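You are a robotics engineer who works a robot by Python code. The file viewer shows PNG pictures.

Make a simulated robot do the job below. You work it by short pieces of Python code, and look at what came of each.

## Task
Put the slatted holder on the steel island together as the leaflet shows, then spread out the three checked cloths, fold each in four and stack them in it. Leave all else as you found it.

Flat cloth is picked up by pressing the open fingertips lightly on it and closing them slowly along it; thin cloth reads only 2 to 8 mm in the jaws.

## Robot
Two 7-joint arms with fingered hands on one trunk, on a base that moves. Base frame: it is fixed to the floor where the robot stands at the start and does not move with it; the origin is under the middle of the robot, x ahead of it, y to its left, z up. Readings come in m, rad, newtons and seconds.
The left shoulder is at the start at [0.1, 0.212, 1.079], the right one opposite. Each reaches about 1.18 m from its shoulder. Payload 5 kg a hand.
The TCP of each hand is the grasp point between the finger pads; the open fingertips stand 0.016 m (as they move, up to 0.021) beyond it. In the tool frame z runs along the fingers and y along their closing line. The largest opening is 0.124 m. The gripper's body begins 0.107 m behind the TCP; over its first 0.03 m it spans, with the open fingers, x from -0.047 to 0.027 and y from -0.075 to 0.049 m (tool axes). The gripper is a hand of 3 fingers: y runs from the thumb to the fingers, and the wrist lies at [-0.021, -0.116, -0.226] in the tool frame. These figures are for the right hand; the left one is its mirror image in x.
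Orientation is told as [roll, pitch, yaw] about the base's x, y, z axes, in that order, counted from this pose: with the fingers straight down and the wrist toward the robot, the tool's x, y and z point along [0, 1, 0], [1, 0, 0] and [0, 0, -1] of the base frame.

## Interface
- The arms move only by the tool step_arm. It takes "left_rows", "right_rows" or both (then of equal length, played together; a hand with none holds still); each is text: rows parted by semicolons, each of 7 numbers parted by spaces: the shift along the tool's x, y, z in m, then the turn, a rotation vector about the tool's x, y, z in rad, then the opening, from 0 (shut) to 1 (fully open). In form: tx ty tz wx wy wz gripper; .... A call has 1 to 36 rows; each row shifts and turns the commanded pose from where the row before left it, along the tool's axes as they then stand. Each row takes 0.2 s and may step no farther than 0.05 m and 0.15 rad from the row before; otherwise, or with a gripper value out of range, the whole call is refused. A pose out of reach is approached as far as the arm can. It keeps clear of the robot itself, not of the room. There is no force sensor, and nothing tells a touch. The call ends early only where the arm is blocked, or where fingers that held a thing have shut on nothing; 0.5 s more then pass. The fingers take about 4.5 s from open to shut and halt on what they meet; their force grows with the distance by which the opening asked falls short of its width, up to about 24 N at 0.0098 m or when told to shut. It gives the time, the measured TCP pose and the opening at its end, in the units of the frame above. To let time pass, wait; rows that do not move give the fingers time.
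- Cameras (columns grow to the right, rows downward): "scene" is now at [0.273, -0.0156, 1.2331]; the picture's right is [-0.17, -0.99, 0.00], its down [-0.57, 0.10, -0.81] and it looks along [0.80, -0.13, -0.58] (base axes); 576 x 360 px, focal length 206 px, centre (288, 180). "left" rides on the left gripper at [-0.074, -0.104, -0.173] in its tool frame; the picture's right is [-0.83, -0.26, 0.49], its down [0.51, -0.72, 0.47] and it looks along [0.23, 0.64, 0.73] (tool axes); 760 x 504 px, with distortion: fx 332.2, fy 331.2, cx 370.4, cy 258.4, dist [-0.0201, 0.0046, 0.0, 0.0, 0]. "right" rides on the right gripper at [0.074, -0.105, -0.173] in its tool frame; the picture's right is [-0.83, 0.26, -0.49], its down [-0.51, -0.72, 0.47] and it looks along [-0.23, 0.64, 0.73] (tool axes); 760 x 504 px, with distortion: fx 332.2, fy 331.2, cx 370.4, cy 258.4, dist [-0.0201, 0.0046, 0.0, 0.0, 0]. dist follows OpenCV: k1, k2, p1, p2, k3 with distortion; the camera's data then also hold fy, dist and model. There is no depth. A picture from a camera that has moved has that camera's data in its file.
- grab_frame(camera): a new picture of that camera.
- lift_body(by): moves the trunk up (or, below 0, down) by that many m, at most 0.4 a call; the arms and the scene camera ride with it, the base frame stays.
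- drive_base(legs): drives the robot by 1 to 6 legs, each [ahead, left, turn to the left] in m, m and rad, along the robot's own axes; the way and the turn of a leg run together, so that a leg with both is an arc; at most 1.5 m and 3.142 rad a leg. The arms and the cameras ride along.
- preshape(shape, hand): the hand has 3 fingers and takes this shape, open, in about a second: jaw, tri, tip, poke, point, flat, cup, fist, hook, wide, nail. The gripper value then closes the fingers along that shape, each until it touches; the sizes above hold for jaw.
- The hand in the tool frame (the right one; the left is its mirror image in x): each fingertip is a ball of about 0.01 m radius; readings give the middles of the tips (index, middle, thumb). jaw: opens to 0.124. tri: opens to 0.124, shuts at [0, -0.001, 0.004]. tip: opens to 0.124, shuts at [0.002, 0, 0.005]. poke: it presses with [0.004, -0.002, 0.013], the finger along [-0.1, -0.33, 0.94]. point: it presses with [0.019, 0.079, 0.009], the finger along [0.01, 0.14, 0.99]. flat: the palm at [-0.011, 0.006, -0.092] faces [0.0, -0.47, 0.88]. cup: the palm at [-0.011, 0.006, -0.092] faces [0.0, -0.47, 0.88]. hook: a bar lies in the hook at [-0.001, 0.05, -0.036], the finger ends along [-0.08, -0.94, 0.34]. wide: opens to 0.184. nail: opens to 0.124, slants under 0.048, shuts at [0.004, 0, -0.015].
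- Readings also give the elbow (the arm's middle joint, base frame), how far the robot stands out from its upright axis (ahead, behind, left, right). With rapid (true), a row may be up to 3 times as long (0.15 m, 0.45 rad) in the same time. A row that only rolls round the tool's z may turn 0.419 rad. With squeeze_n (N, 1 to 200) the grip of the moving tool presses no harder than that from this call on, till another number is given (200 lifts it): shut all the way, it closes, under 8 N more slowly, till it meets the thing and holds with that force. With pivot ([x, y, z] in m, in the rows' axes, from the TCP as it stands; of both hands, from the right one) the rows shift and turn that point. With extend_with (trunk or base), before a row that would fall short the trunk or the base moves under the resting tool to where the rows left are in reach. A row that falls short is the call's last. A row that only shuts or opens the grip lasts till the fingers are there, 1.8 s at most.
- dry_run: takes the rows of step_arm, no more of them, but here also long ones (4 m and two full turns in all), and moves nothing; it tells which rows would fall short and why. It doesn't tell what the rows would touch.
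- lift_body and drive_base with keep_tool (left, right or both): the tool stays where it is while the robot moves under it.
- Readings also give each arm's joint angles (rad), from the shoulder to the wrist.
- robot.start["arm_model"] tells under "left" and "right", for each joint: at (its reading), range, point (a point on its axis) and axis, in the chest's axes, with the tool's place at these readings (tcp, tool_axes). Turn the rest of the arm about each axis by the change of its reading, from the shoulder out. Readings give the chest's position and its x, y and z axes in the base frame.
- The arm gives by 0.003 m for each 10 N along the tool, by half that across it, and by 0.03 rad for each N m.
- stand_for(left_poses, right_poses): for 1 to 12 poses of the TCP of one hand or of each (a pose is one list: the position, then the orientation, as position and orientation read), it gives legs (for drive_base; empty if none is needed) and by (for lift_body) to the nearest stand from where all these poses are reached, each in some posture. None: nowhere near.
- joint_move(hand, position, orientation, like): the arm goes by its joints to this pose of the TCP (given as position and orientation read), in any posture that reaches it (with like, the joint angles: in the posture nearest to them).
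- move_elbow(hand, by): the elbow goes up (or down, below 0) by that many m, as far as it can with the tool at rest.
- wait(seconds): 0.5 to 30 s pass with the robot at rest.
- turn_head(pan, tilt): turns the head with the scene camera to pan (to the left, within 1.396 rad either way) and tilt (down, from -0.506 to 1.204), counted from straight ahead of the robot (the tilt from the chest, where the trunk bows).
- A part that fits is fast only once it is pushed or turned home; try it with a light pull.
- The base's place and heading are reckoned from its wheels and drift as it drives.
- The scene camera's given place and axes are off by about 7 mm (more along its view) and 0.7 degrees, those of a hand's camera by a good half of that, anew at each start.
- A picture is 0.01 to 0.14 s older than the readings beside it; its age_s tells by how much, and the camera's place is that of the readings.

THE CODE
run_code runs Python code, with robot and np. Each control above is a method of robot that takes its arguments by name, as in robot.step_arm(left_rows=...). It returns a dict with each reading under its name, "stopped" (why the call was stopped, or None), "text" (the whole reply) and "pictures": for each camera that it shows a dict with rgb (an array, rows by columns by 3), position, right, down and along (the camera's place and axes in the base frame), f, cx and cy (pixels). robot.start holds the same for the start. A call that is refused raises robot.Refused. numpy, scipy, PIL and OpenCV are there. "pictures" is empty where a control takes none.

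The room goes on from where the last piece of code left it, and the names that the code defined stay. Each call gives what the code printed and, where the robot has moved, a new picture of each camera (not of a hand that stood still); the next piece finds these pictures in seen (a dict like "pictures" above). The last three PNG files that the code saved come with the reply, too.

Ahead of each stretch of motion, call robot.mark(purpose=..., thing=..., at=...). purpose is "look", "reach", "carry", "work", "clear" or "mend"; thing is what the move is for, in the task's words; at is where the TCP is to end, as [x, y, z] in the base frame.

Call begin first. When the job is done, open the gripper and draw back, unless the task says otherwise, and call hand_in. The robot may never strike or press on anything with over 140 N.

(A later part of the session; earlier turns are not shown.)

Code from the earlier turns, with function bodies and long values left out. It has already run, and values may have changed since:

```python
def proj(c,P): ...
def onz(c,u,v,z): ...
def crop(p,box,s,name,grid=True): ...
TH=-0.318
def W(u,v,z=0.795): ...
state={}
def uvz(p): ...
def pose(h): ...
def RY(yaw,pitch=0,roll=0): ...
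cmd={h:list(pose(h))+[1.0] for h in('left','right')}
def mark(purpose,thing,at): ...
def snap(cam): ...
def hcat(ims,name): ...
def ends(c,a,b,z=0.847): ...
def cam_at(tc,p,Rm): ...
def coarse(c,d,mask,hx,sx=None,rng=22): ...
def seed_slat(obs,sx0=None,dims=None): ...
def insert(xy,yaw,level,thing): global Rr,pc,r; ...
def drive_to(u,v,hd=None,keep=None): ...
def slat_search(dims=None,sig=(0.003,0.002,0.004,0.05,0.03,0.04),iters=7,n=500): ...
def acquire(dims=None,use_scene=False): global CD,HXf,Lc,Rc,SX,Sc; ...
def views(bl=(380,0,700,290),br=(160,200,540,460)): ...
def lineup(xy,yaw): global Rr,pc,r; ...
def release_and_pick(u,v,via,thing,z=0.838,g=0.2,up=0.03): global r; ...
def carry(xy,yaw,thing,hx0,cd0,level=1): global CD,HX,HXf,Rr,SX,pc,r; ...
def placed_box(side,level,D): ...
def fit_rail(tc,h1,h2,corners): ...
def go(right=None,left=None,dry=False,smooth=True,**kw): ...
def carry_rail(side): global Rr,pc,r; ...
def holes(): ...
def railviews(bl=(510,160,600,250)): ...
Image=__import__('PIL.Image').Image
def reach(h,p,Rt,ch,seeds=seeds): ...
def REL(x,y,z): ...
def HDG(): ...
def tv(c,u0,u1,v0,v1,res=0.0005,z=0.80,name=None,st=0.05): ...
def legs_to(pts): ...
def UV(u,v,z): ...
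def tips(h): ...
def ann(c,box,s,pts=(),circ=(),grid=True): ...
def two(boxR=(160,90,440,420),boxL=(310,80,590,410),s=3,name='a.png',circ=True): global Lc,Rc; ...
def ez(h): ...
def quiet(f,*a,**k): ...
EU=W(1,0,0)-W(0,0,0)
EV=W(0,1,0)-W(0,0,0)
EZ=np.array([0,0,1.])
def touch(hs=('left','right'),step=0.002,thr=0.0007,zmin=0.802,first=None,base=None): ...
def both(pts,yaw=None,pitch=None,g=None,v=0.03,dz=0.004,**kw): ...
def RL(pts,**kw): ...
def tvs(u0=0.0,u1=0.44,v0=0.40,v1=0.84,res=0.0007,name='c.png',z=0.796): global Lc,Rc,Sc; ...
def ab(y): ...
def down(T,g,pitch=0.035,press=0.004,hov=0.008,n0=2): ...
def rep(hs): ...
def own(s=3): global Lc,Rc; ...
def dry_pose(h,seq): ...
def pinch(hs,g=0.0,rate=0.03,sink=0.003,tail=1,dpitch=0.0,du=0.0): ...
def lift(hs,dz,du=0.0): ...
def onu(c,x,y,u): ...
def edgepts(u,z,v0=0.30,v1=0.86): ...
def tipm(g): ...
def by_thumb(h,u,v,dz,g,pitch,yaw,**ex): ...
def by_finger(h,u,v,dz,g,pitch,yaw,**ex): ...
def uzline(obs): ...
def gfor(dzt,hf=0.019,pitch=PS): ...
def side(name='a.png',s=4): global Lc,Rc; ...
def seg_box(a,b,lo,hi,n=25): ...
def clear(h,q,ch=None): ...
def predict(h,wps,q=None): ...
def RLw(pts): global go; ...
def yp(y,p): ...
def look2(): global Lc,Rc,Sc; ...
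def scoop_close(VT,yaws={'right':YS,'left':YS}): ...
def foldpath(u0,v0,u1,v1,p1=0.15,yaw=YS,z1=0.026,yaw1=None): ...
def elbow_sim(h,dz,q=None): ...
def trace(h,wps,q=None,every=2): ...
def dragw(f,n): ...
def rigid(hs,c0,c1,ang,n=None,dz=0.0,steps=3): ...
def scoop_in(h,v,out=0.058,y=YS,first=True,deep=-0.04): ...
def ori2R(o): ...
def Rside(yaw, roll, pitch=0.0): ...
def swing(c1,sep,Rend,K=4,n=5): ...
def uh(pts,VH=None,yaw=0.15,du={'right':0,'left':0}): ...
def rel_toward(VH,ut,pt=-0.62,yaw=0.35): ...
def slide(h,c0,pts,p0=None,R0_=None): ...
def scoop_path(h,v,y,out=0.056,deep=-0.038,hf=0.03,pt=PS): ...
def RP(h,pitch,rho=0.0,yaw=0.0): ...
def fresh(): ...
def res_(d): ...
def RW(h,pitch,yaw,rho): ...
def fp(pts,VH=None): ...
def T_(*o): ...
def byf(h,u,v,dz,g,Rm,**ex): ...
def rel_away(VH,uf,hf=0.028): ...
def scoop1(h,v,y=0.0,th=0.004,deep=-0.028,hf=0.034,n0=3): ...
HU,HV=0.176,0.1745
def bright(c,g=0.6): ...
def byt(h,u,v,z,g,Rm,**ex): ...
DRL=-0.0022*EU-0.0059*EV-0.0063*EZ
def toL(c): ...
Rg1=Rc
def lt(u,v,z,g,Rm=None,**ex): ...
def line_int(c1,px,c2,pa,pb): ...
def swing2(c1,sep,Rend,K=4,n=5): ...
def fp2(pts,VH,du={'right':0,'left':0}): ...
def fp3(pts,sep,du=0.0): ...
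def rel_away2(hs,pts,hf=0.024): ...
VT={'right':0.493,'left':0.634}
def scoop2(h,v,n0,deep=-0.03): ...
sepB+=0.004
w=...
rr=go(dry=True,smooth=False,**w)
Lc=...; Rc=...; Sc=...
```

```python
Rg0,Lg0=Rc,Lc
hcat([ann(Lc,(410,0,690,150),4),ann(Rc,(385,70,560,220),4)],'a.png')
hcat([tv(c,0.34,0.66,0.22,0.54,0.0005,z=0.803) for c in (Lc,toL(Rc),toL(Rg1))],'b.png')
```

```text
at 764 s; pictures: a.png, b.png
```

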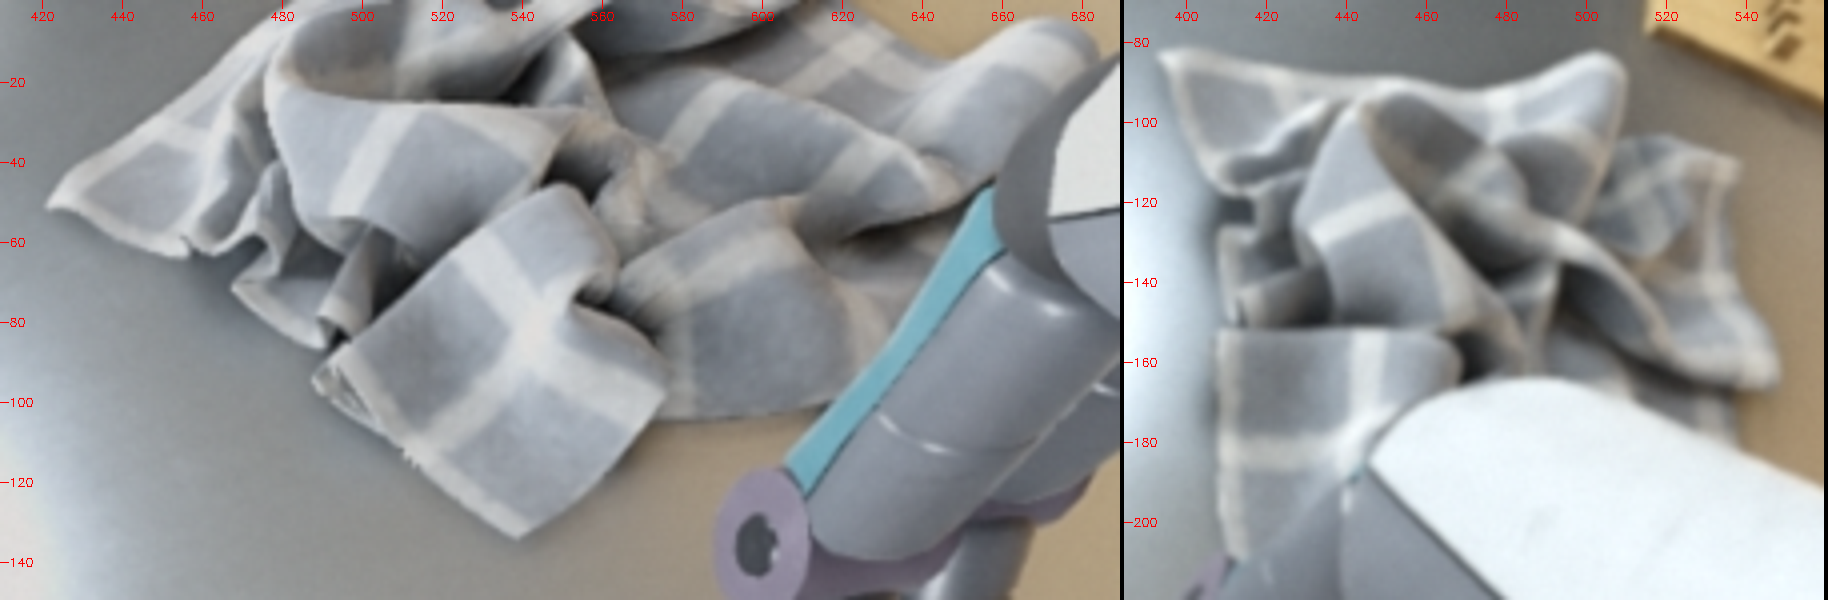

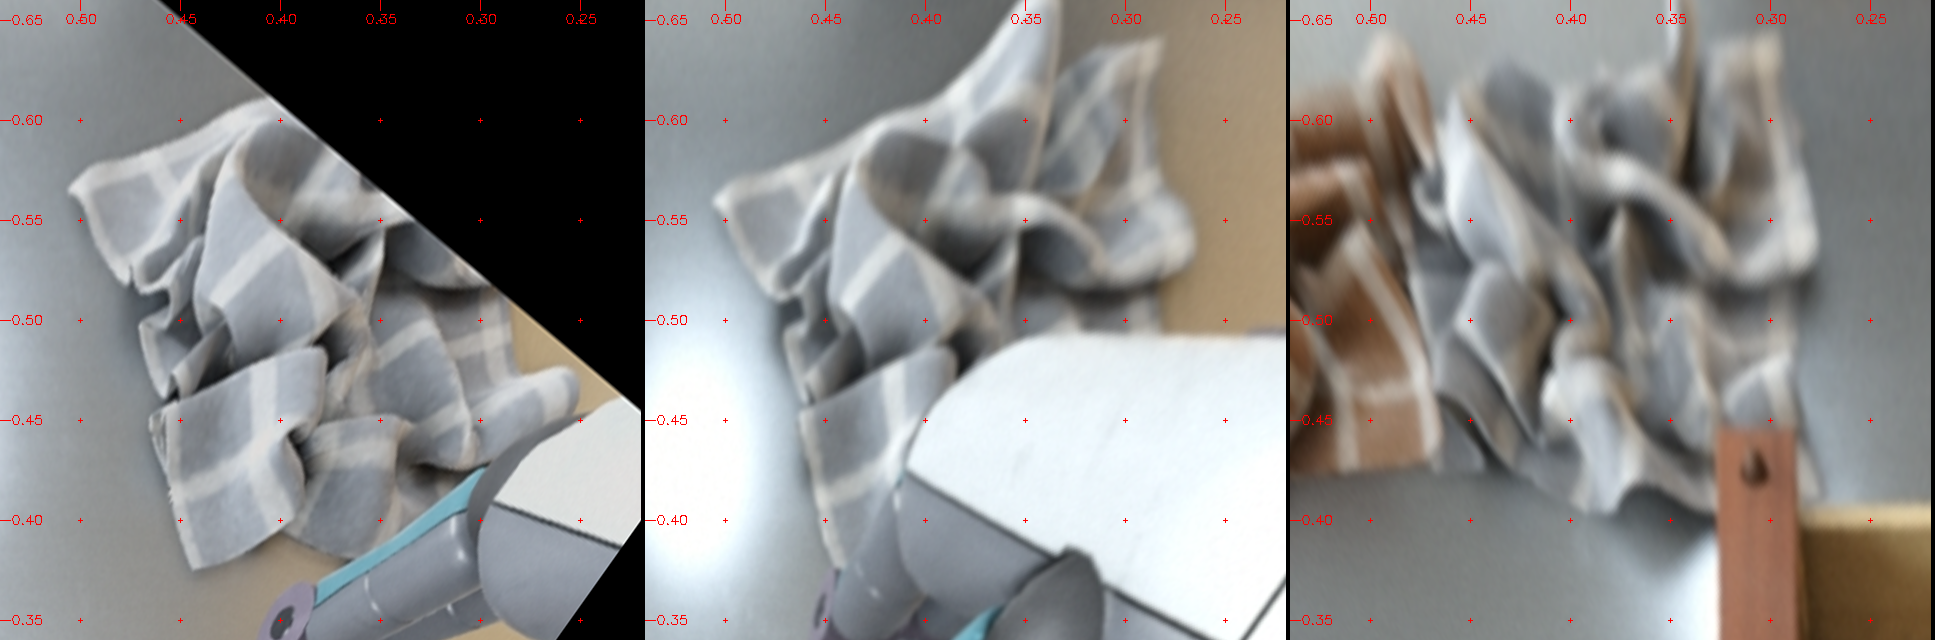

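```python
cP=(0.163,0.550); VP=0.45; zc=0.8135
wR=[dict(p=W(0.18,0.53,0.875),R=RP('right',0.1,0.05,-0.03),g=0.38,n=4),dict(p=W(*cP,zc+0.022),R=RY(TH,0.02),g=0.35,n=4),dict(p=W(*cP,zc-0.001),n=4)]
wL=[dict(p=W(0.19,0.72,0.93),R=RP('left',0.05,0.1,0.2),g=0.5,n=4),dict(p=W(0.10,0.80,0.97),R=RY(TH-0.5,-0.2),n=8)]
rr=go(right=wR,left=wL,dry=True)
if 'every row' in rr['text']:
    mark('reach','brown cloth',wR[-1]['p'])
    quiet(go,right=wR,left=wL); rep(['right'])
    if 0.0012<ez('right')<0.006:
        w=[dict(p=W(0.154,0.543,zc-0.0005),n=2),dict(p=W(0.043,VP+0.006,zc-0.0005),n=8),dict(p=W(0.0355,VP,zc-0.0005),n=2),dict(n=1),dict(p=W(0.0355,VP,zc+0.022),n=2),dict(p=W(0.02,VP,zc+0.045),R=RY(TH,-0.12),g=0.6,n=3)]
        mark('carry','brown cloth',W(0.0355,VP,zc))
        quiet(go,right=w,smooth=False); rep(['right'])
    Rc,Lc,Sc=snap('right'),snap('left'),snap('scene')
    hcat([tv(c,-0.08,0.14,0.32,0.58,0.0005,z=z) for c,z in((Lc,0.808),(Rc,0.802),(Sc,0.805))],'a.png')
```

```text
12 every row is in reach
right uvz [0.1624 0.5489 0.8158] ez 0.0033 open 0.0448 [[0.0081, 0.0307, 0.0052], [-0.016, 0.0311, 0.0043], [0.0001, -0.0331, 0.003]] [-0.008  0.005 -0.   ]
right uvz [0.0185 0.4484 0.8576] ez -0.0009 open 0.0701 [[0.0084, 0.0457, 0.0048], [-0.0163, 0.0459, 0.0042], [-0.0003, -0.0471, 0.0034]] [-0.003   0.0052 -0.002 ]
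at 771 s; pictures: scene, right, left, a.png
```

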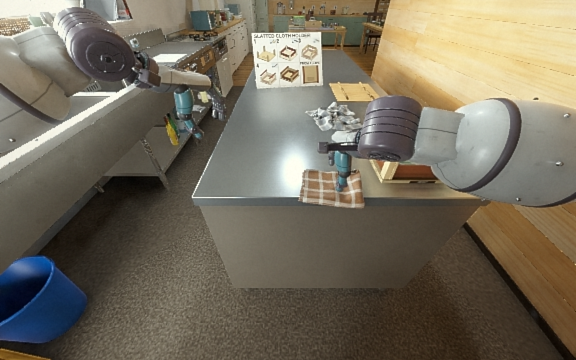

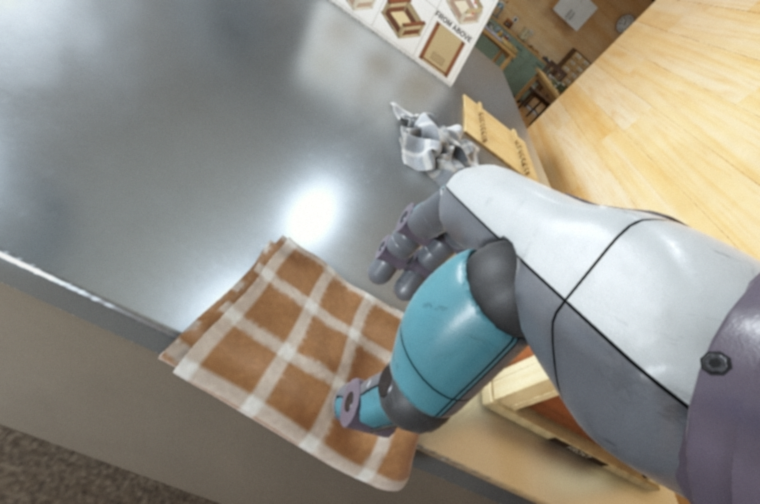

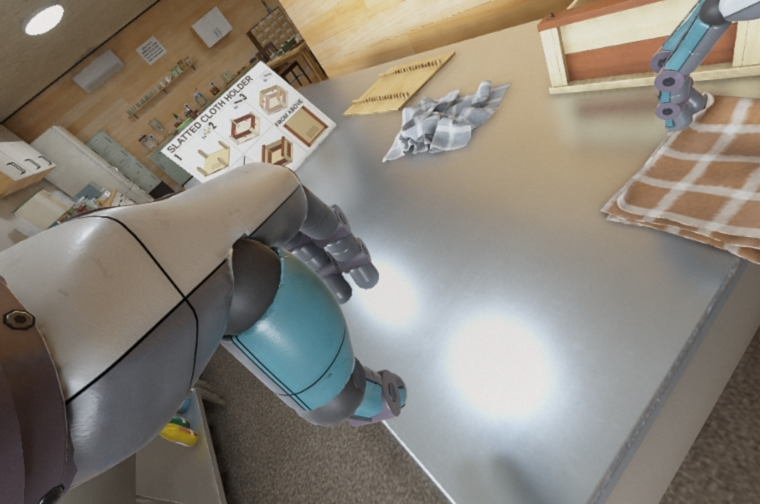

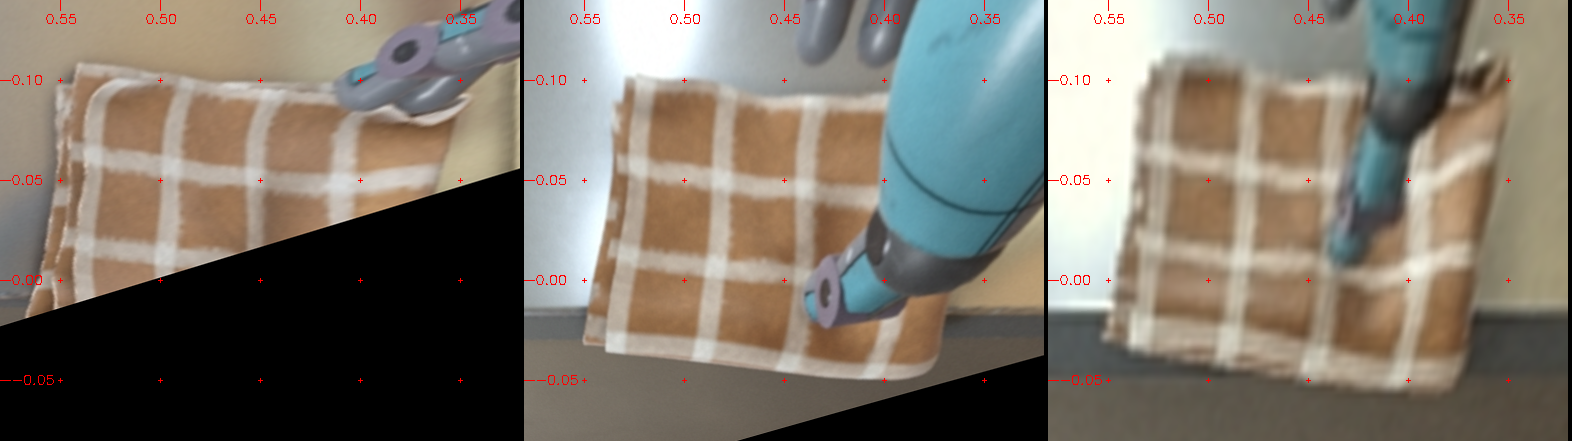

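```python
w,c=scoop1('right',0.458,y=-0.09)
rr=go(right=w+c,dry=True)
if 'every row' in rr['text']:
    mark('reach','brown cloth',c[-2]['p'])
    quiet(go,right=w); rep(['right']); Rc=snap('right'); Image.fromarray(ann(Rc,(150,180,520,504),3)).save('a.png')
```

```text
29 every row is in reach
right uvz [0.0038 0.4531 0.8067] ez -0.0006 open 0.0655 [[0.0092, 0.0404, 0.0051], [-0.0161, 0.0443, 0.0042], [-0.0001, -0.0419, 0.0021]] [-0.004  0.003 -0.004]
at 775 s; pictures: scene, right, a.png
```

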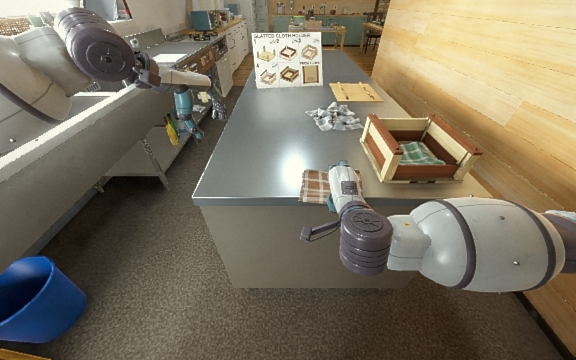

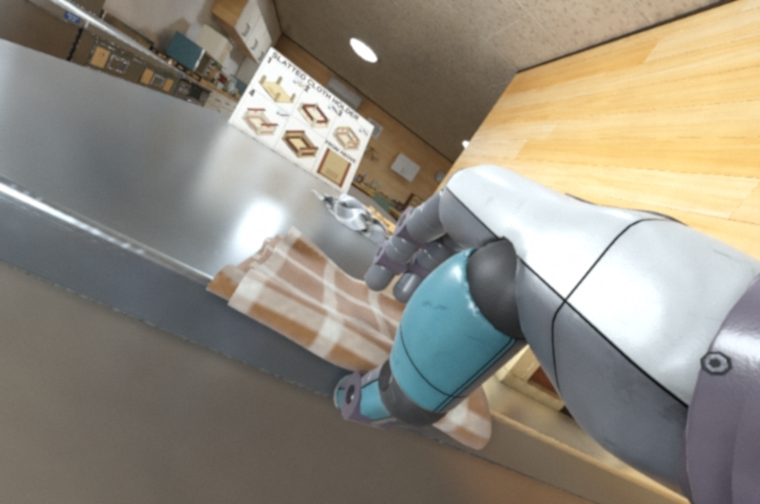

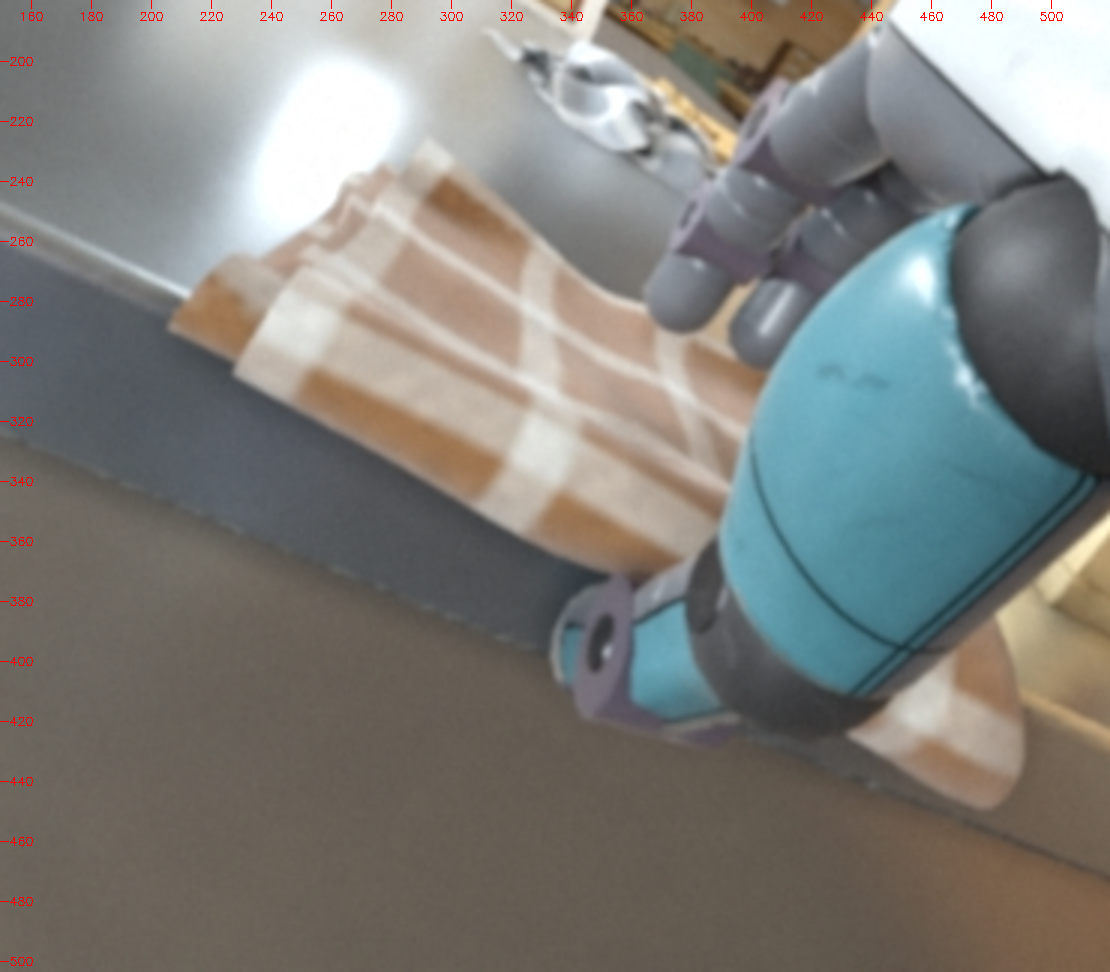

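```python
quiet(go,right=c,smooth=False); rep(['right'])
if state['right_opening']>0.003:
    wC=[dict(p=W(-0.014,0.455,0.84),n=3),dict(p=W(0.02,0.45,0.95),R=RY(TH-0.04,-0.45),n=6),dict(p=W(0.08,0.40,1.06),R=RY(TH,-0.35),n=6),dict(p=W(0.19,HV+0.03,1.07),R=RY(TH,-0.3),n=10),dict(p=W(0.21,HV,1.055),R=RY(TH,-0.33),n=4)]
    mark('carry','brown cloth',W(0.15,HV,0.86))
    quiet(go,right=wC); rep(['right'])
Rc,Lc,Sc=snap('right'),snap('left'),snap('scene')
Image.fromarray(ann(Rc,(60,220,500,504),3)).save('a.png')
crop(Sc,(345,45,495,195),6,'b.png')
```

```text
right uvz [-0.0213  0.4556  0.8105] ez -0.0005 open 0.0074 [[0.0088, 0.0134, 0.005], [-0.0163, 0.011, 0.0048], [0.0014, -0.0088, 0.0008]] [-0.002   0.0046 -0.0008]
right uvz [0.2089 0.1716 1.0531] ez -0.0019 open 0.007 [[0.0081, 0.0119, 0.0041], [-0.0155, 0.0099, 0.004], [0.002, -0.0086, 0.0023]] [-0.      0.0027  0.0009]
at 786 s; pictures: scene, right, a.png, b.png
```

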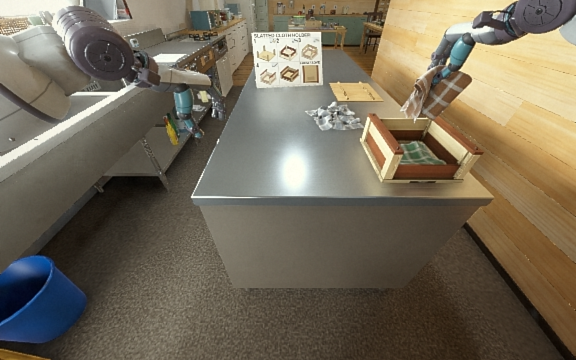

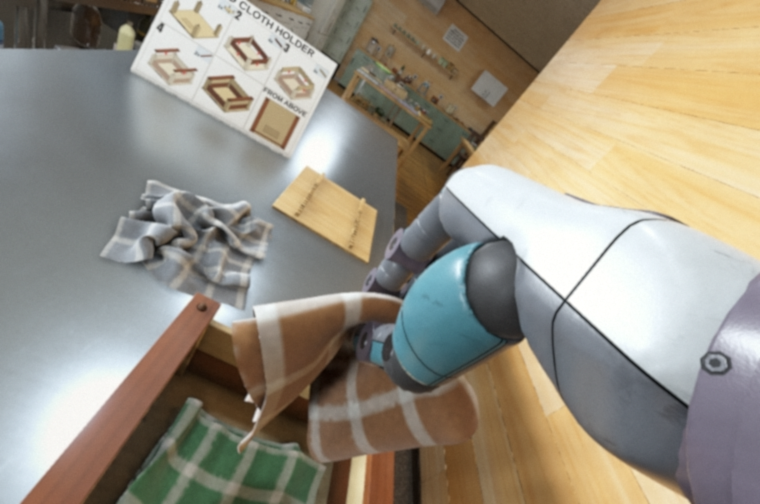

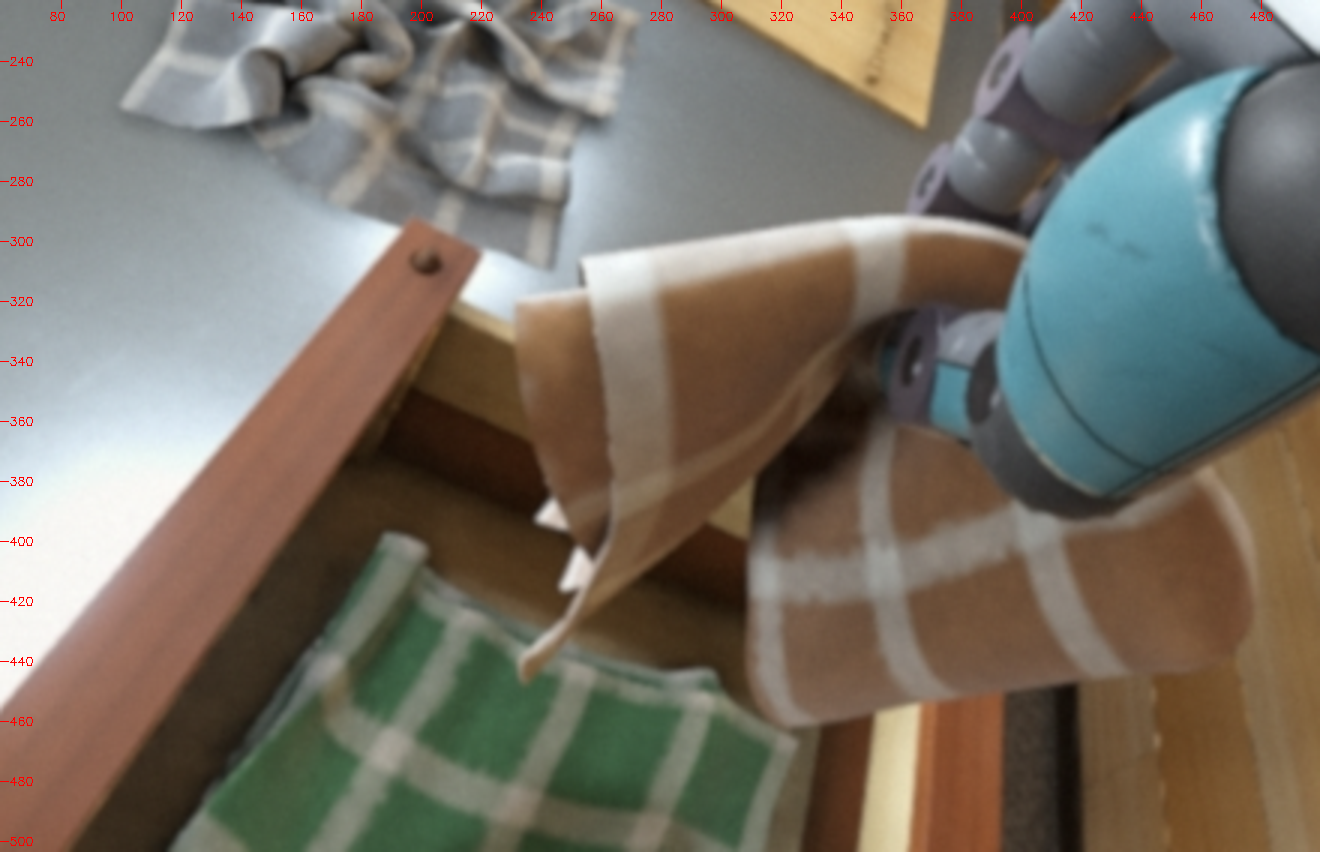

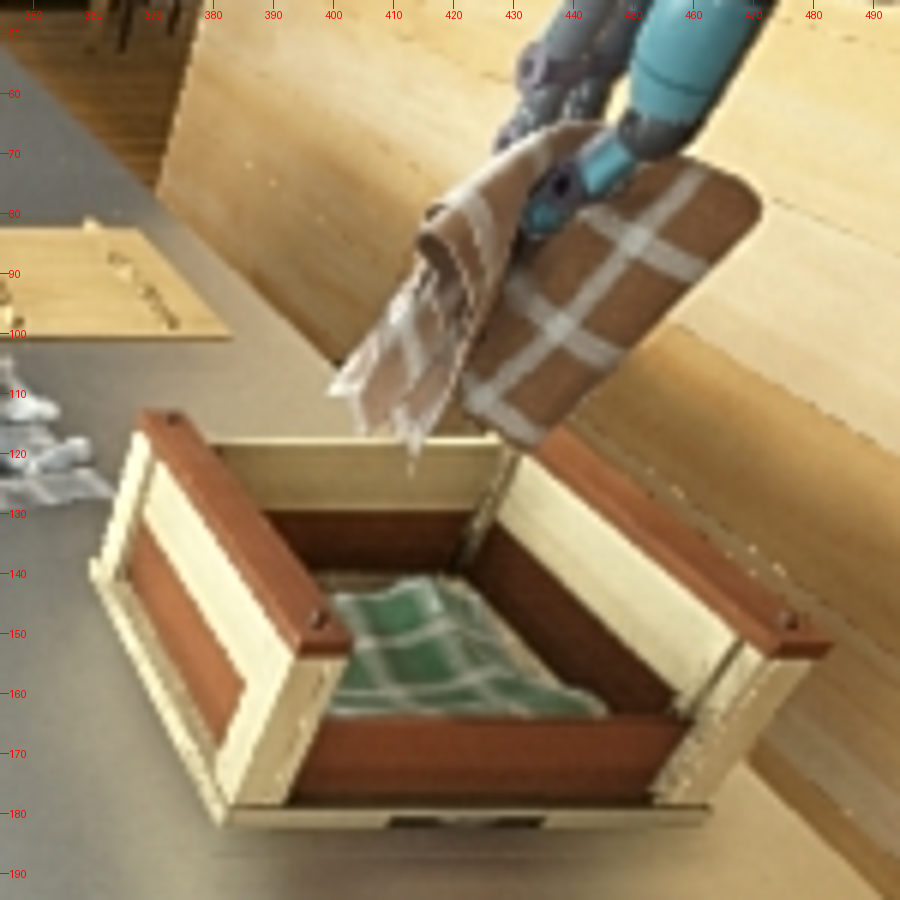

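```python
def shiftc(c,d):
    e=dict(c); e['position']=np.array(c['position'])+d; return e
Rc,Sc=snap('right'),snap('scene')
pegR=onz(Rc,201,307,0.906); pegS=onz(Sc,373.3,114.3,0.906); print(uvz(pegR),uvz(pegS))
print('right rail inner',uvz(onz(Rc,364,490,0.903)),'left rail inner',uvz(onz(Rc,220,305,0.903)),uvz(onz(Rc,85,502,0.903)),'back foot',uvz(onz(Rc,230,394,0.803)))
ScR=shiftc(Sc,0.008*EV-0.005*EU)
for k,a,b in (('Ltop in',(232,319),(415,83)),('Ltop out',(254,305),(416,79)),('Lbot1',(234,444),(413,123)),('Lbot2',(247,415),(405,116)),('Lbot3',(238,393),(399,108)),('Rtop',(476,415),(471,78)),('Rbot',(322,461),(433,119)),('R x',(313,413),(424,112)),('R x2',(353,408),(438,98)),('R x3',(404,396),(450,85))):
    print(k,T_((Rc,*a),(ScR,*b)))
print(uvz(pose('right')[0]))
hcat([ann(Rc,(200,260,500,480),4),ann(Sc,(390,55,480,130),10)],'a.png')
```

```text
[0.285  0.2839 0.906 ] [0.3044 0.2694 0.906 ]
right rail inner [0.1883 0.0809 0.903 ] left rail inner [0.3004 0.2707 0.903 ] [0.1242 0.2677 0.903 ] back foot [0.2779 0.2128 0.803 ]
Ltop in (array([0.1638, 0.2481, 1.0532]), [0.0008, 0.0008])
Ltop out (array([0.1724, 0.2434, 1.0601]), [0.0003, 0.0003])
Lbot1 (array([0.1677, 0.2054, 0.9363]), [0.0011, 0.0011])
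Lbot2 (array([0.1913, 0.2137, 0.9442]), [0.0083, 0.0083])
Lbot3 (array([0.1952, 0.2331, 0.9651]), [0.0143, 0.0143])
Rtop (array([0.1719, 0.1009, 1.0626]), [0.0025, 0.0025])
Rbot (array([0.1757, 0.1432, 0.9453]), [0.0002, 0.0002])
R x (array([0.2   , 0.1636, 0.957 ]), [0.0001, 0.0001])
R x2 (array([0.1821, 0.1546, 1.0068]), [0.0009, 0.0009])
R x3 (array([0.1777, 0.1411, 1.0436]), [0.0004, 0.0004])
[0.2089 0.1716 1.0531]
at 786 s; pictures: none, as the robot has not moved
```

```python
HV=0.174
w=[dict(p=W(0.235,HV,1.045),R=RY(TH,0.4),n=8),dict(n=2)]
rr=go(right=w+[dict(p=W(0.25,HV,0.93),n=4)],dry=True); predict('right',w+[dict(p=W(0.25,HV,0.93),n=4)])
if 'every row' in rr['text']:
    quiet(go,right=w); rep(['right']); Rc,Sc=snap('right'),snap('scene')
    hcat([ann(Rc,(160,240,500,504),3),ann(Sc,(380,45,490,140),8)],'a.png')
```

```text
14 every row is in reach
right pred clear holder/table [0.161 0.26 ] end elbow [-0.2002  0.0864  1.1061] q [ 2.2683  0.6989 -1.4171  0.9344  1.4361 -1.5124  0.2311] e 0.0000
right uvz [0.2332 0.1706 1.0442] ez -0.0008 open 0.0069 [[0.0082, 0.0107, 0.0046], [-0.0155, 0.0099, 0.004], [0.002, -0.0086, 0.0023]] [ 0.002   0.0016 -0.0009]
at 789 s; pictures: scene, right, a.png
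```

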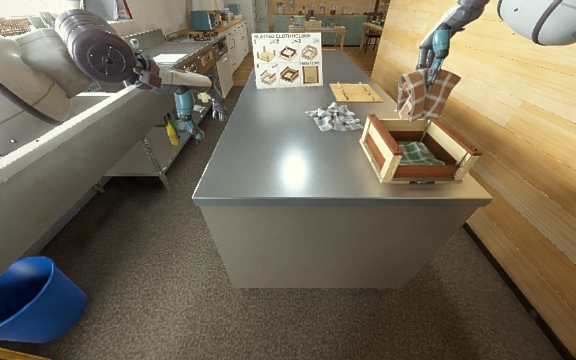

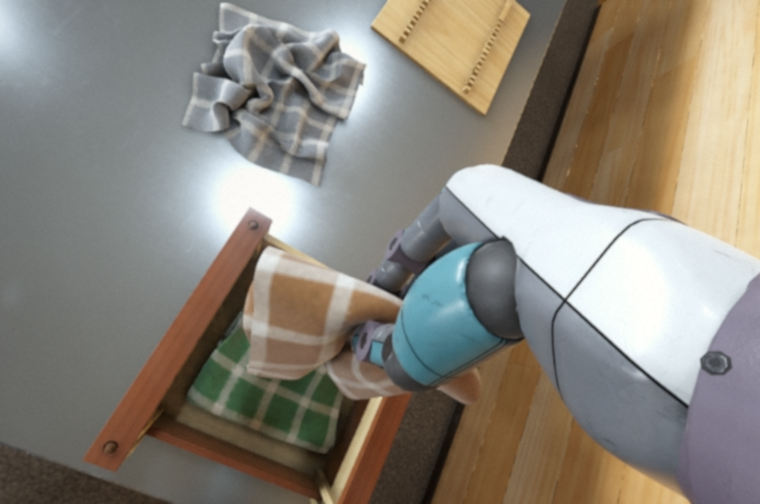

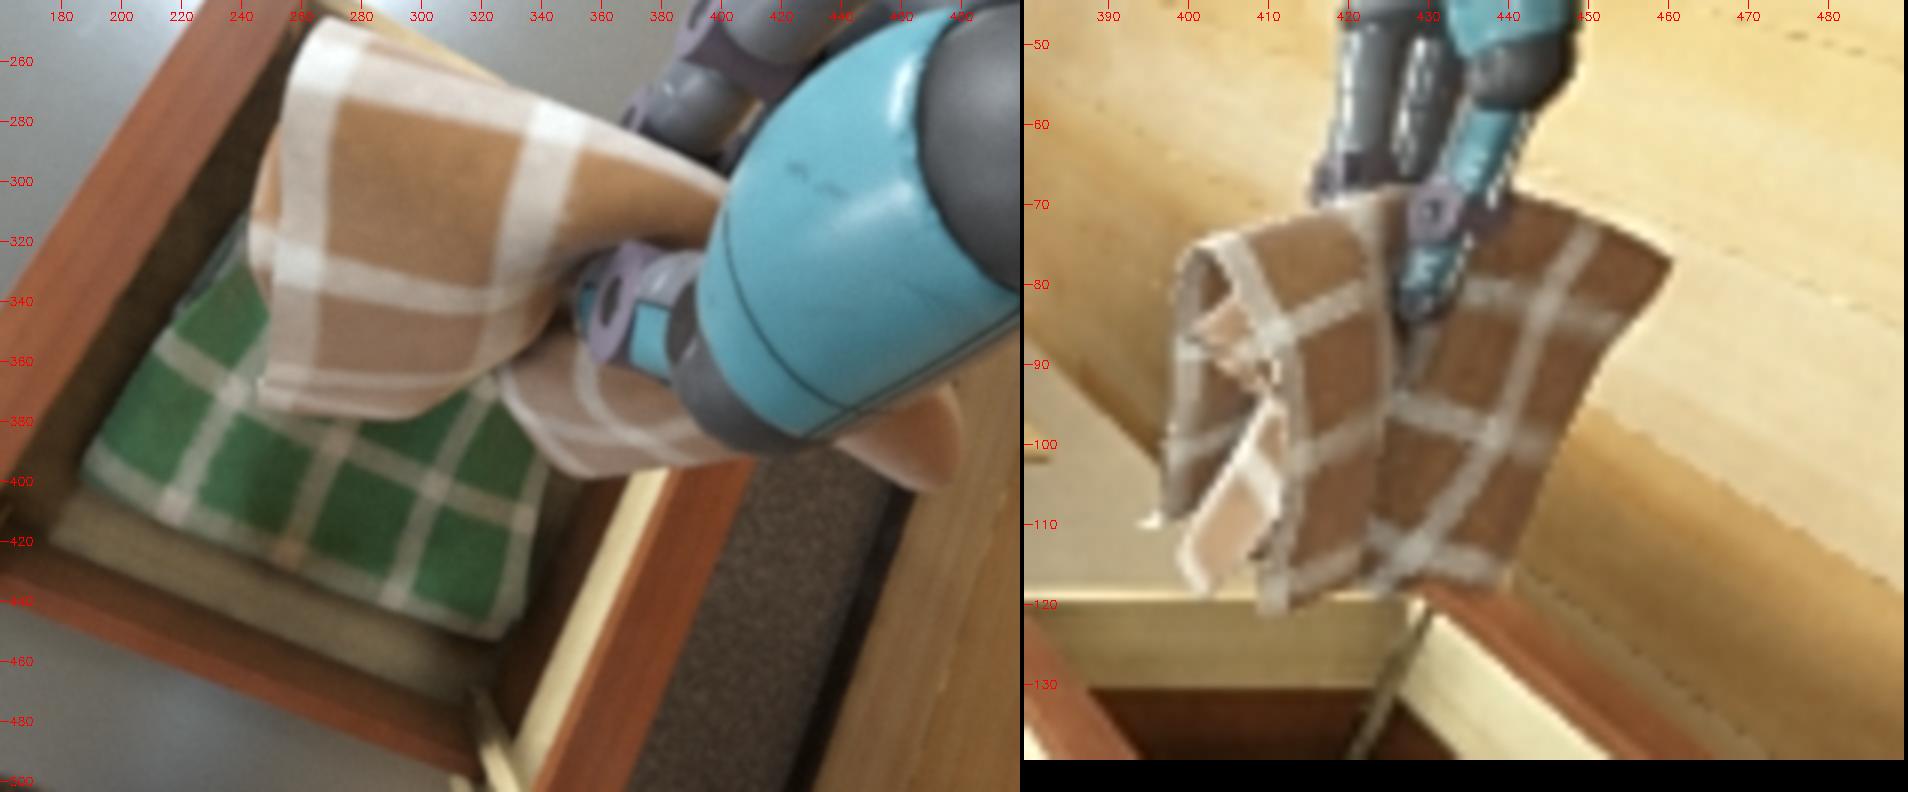

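```python
Rc,Sc=snap('right'),snap('scene'); ScR=shiftc(Sc,0.008*EV-0.005*EU); Lc=snap('left')
hcat([ann(Rc,(200,240,500,440),4),ann(Sc,(385,55,470,130),10)],'a.png')
print(proj(Lc,W(0.23,0.174,1.0)))
Rg2=Rc
print('rails',uvz(onz(Rc,272,219,0.903)),uvz(onz(Rc,120,470,0.903)),uvz(onz(Rc,386,397,0.903)),uvz(onz(Rc,338,500,0.903)),'front wall inner top',uvz(onz(Rc,240,455,0.848)))
print('green',[uvz(onz(Rc,x,y,0.815)) for x,y in ((187,394),(328,452))])
```

```text
[[ 629.2733 -126.5019]]
rails [0.2989 0.2703 0.903 ] [0.0523 0.2648 0.903 ] [0.1942 0.0749 0.903 ] [0.0893 0.0779 0.903 ] front wall inner top [0.0761 0.174  0.848 ]
green [array([0.1007, 0.2527, 0.815 ]), array([0.1035, 0.0732, 0.815 ])]
at 790 s; pictures: none, as the robot has not moved
```

```python
Image.fromarray(ann(Rc,(200,240,500,440),4)).save('b.png'); Image.fromarray(ann(Sc,(385,55,470,130),10)).save('c.png')
```

```text
at 790 s; pictures: b.png, c.png
```

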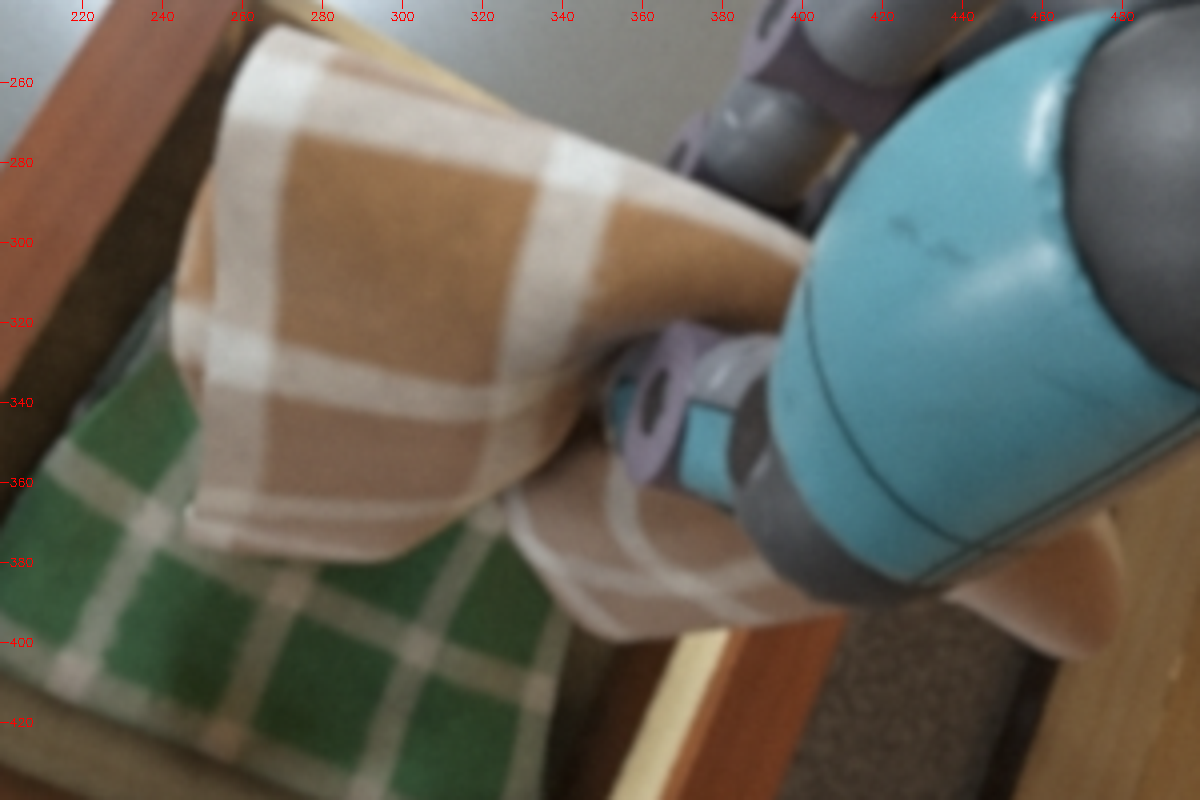

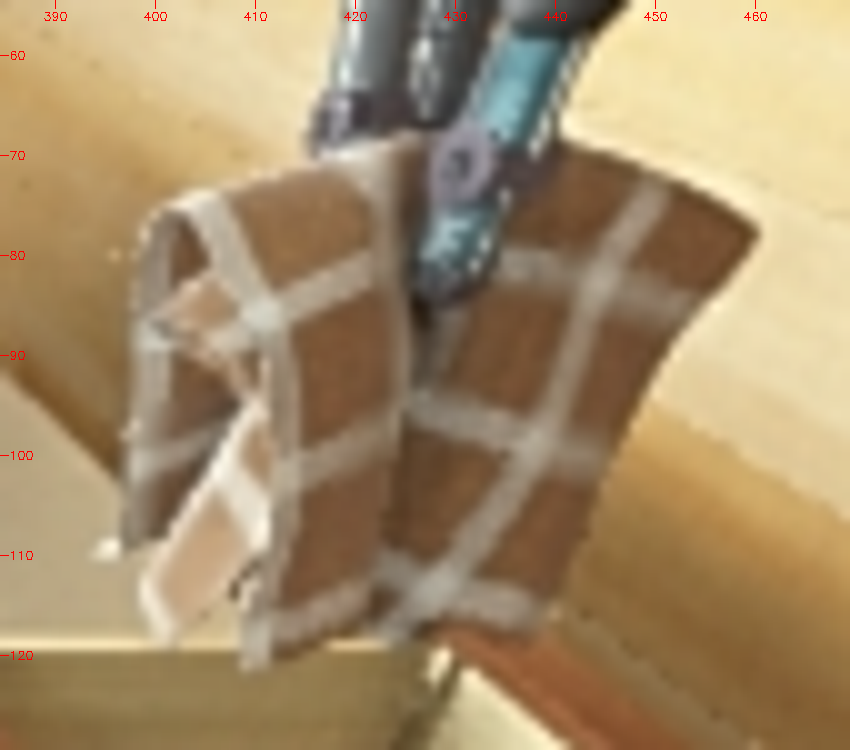

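```python
for k,a,b in (('Lbot',(247,368),(410,121)),('Lbend',(295,379),(421,116)),('Rstripe',(327,365),(424,118)),('Rbot',(353,399),(438,118)),('Ltop',(262,250),(402,75)),('Rtop',(474,402),(460,78)),('Lx',(258,328),(411,86))):
    print(k,T_((Rc,*a),(ScR,*b)))
for x,y in ((395,109),(401,118)): print([onu(ScR,x,y,u).round(3) for u in (0.2,0.22,0.24,0.26)])
```

```text
Lbot (array([0.1666, 0.2185, 0.9465]), [0.0023, 0.0023])
Lbend (array([0.1768, 0.1828, 0.9577]), [0.0004, 0.0004])
Rstripe (array([0.1968, 0.1584, 0.9422]), [0.0016, 0.0016])
Rbot (array([0.1813, 0.1253, 0.9492]), [0.0011, 0.0011])
Ltop (array([0.238 , 0.253 , 1.0576]), [0.0015, 0.0015])
Rtop (array([0.2205, 0.0897, 1.0536]), [0.0005, 0.0005])
Lx (array([0.2011, 0.2337, 1.0374]), [0.0003, 0.0003])
[array([0.2  , 0.257, 0.97 ]), array([0.22 , 0.246, 0.962]), array([0.24 , 0.236, 0.954]), array([0.26 , 0.225, 0.945])]
[array([0.2  , 0.228, 0.941]), array([0.22 , 0.216, 0.932]), array([0.24 , 0.205, 0.922]), array([0.26 , 0.193, 0.913])]
at 790 s; pictures: none, as the robot has not moved
```

```python
HV=0.173
w=[dict(p=W(0.228,HV,1.0),R=RY(TH,0.15),n=4),dict(p=W(0.236,HV,0.95),R=RY(TH,-0.12),n=5),dict(p=W(0.238,HV,0.942),R=RY(TH,-0.15),n=2)]
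quiet(go,right=w); rep(['right']); Rc,Sc=snap('right'),snap('scene')
Image.fromarray(ann(bright(Rc,0.7),(160,220,500,504),3)).save('b.png'); Image.fromarray(ann(bright(Sc,0.8),(365,85,480,170),9)).save('c.png')
```

```text
right uvz [0.2375 0.1702 0.9407] ez -0.0013 open 0.0069 [[0.008, 0.0123, 0.0042], [-0.0155, 0.0099, 0.004], [0.002, -0.0086, 0.0023]] [ 0.002  -0.0021  0.001 ]
at 793 s; pictures: scene, right, b.png, c.png
```

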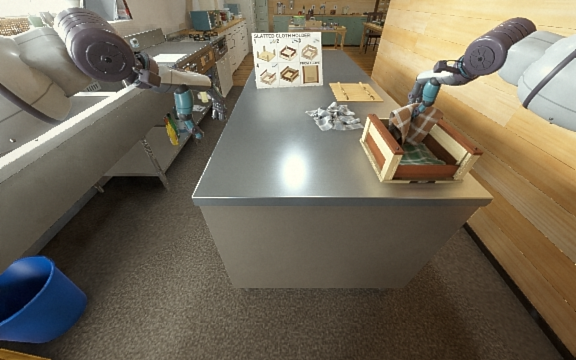

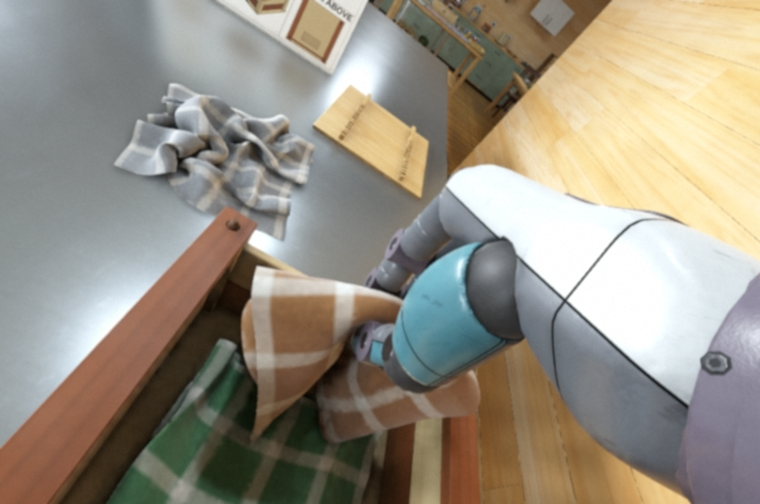

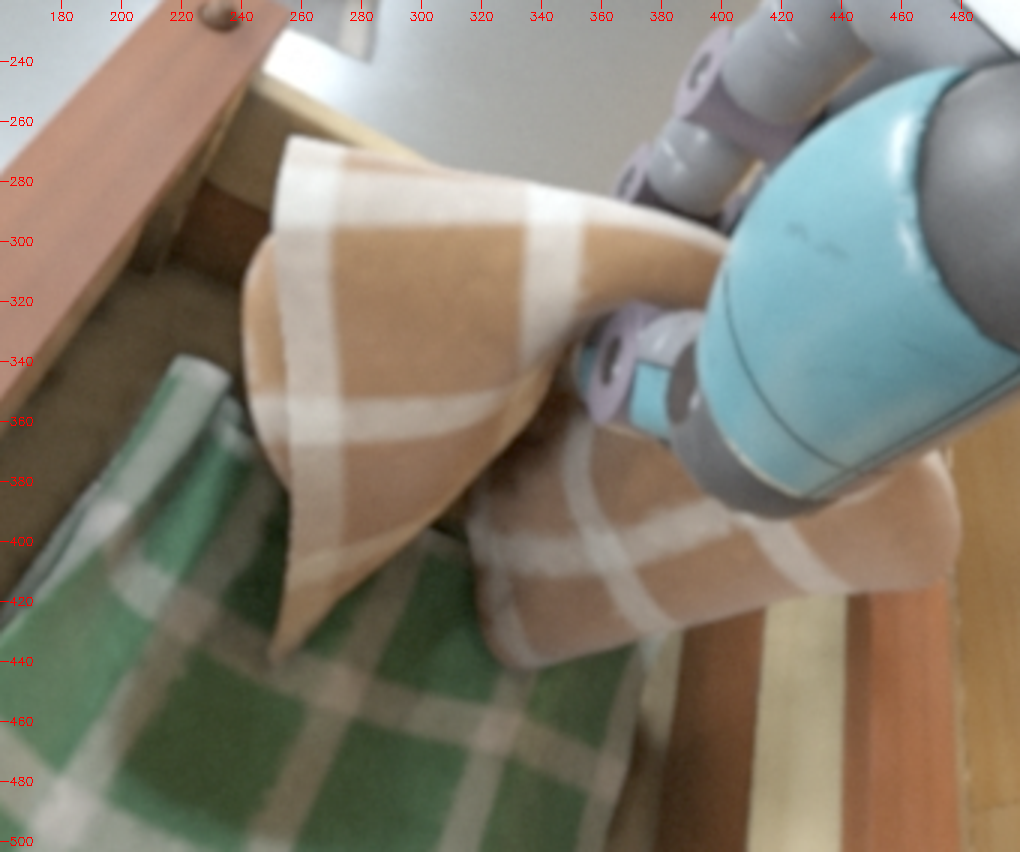

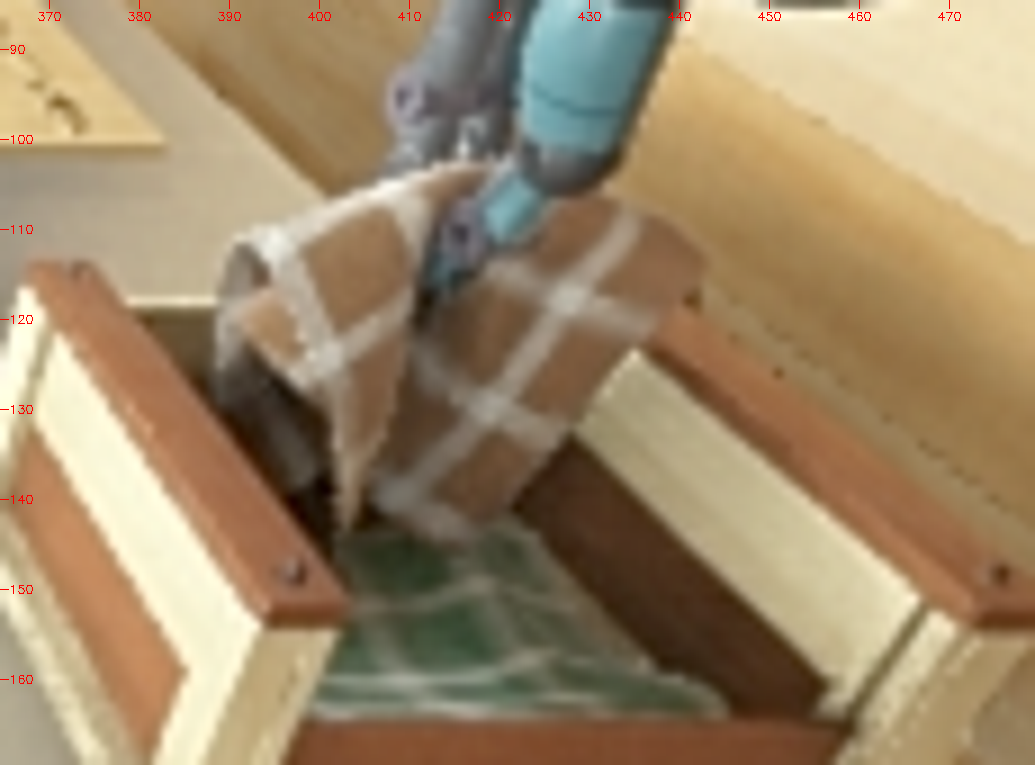

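```python
print(T_((Rc,251,441),(shiftc(Sc,0.008*EV-0.005*EU),403,143)),'back wall top',uvz(onz(Rc,260,240,0.893)))
w=[dict(p=W(0.24,HV,0.99),R=RY(TH,-0.05),n=3),dict(p=W(0.27,HV,1.035),R=RY(TH,0.05),n=3),dict(p=W(0.345,HV,1.03),R=RY(TH,0.05),n=4),dict(p=W(0.345,HV,0.96),R=RY(TH,-0.05),n=4),dict(p=W(0.315,HV,0.937),R=RY(TH,-0.1),n=3),dict(p=W(0.27,HV,0.93),R=RY(TH,-0.3),n=4),dict(p=W(0.235,HV,0.918),R=RY(TH,-0.5),n=3)]
rr=go(right=w,dry=True); predict('right',w)
if 'every row' in rr['text']:
    quiet(go,right=w); rep(['right']); Rc,Sc=snap('right'),snap('scene')
    Image.fromarray(ann(bright(Rc,0.8),(160,180,520,504),3)).save('b.png'); Image.fromarray(ann(bright(Sc,0.8),(365,85,480,170),9)).save('c.png')
```

```text
(array([0.1751, 0.2015, 0.8617]), [0.0019, 0.0019]) back wall top [0.2977 0.2629 0.893 ]
24 every row is in reach
right pred clear holder/table [0.075 0.191] end elbow [-0.3654 -0.0566  1.0415] q [ 2.0063  1.1532 -1.3498  1.7323  0.6654 -0.7296  0.9437] e 0.0000
right uvz [0.2341 0.1712 0.9158] ez -0.0022 open 0.0069 [[0.008, 0.0123, 0.0042], [-0.0155, 0.0099, 0.004], [0.002, -0.0086, 0.0023]] [0.004  0.0036 0.0026]
at 799 s; pictures: scene, right, b.png, c.png
```

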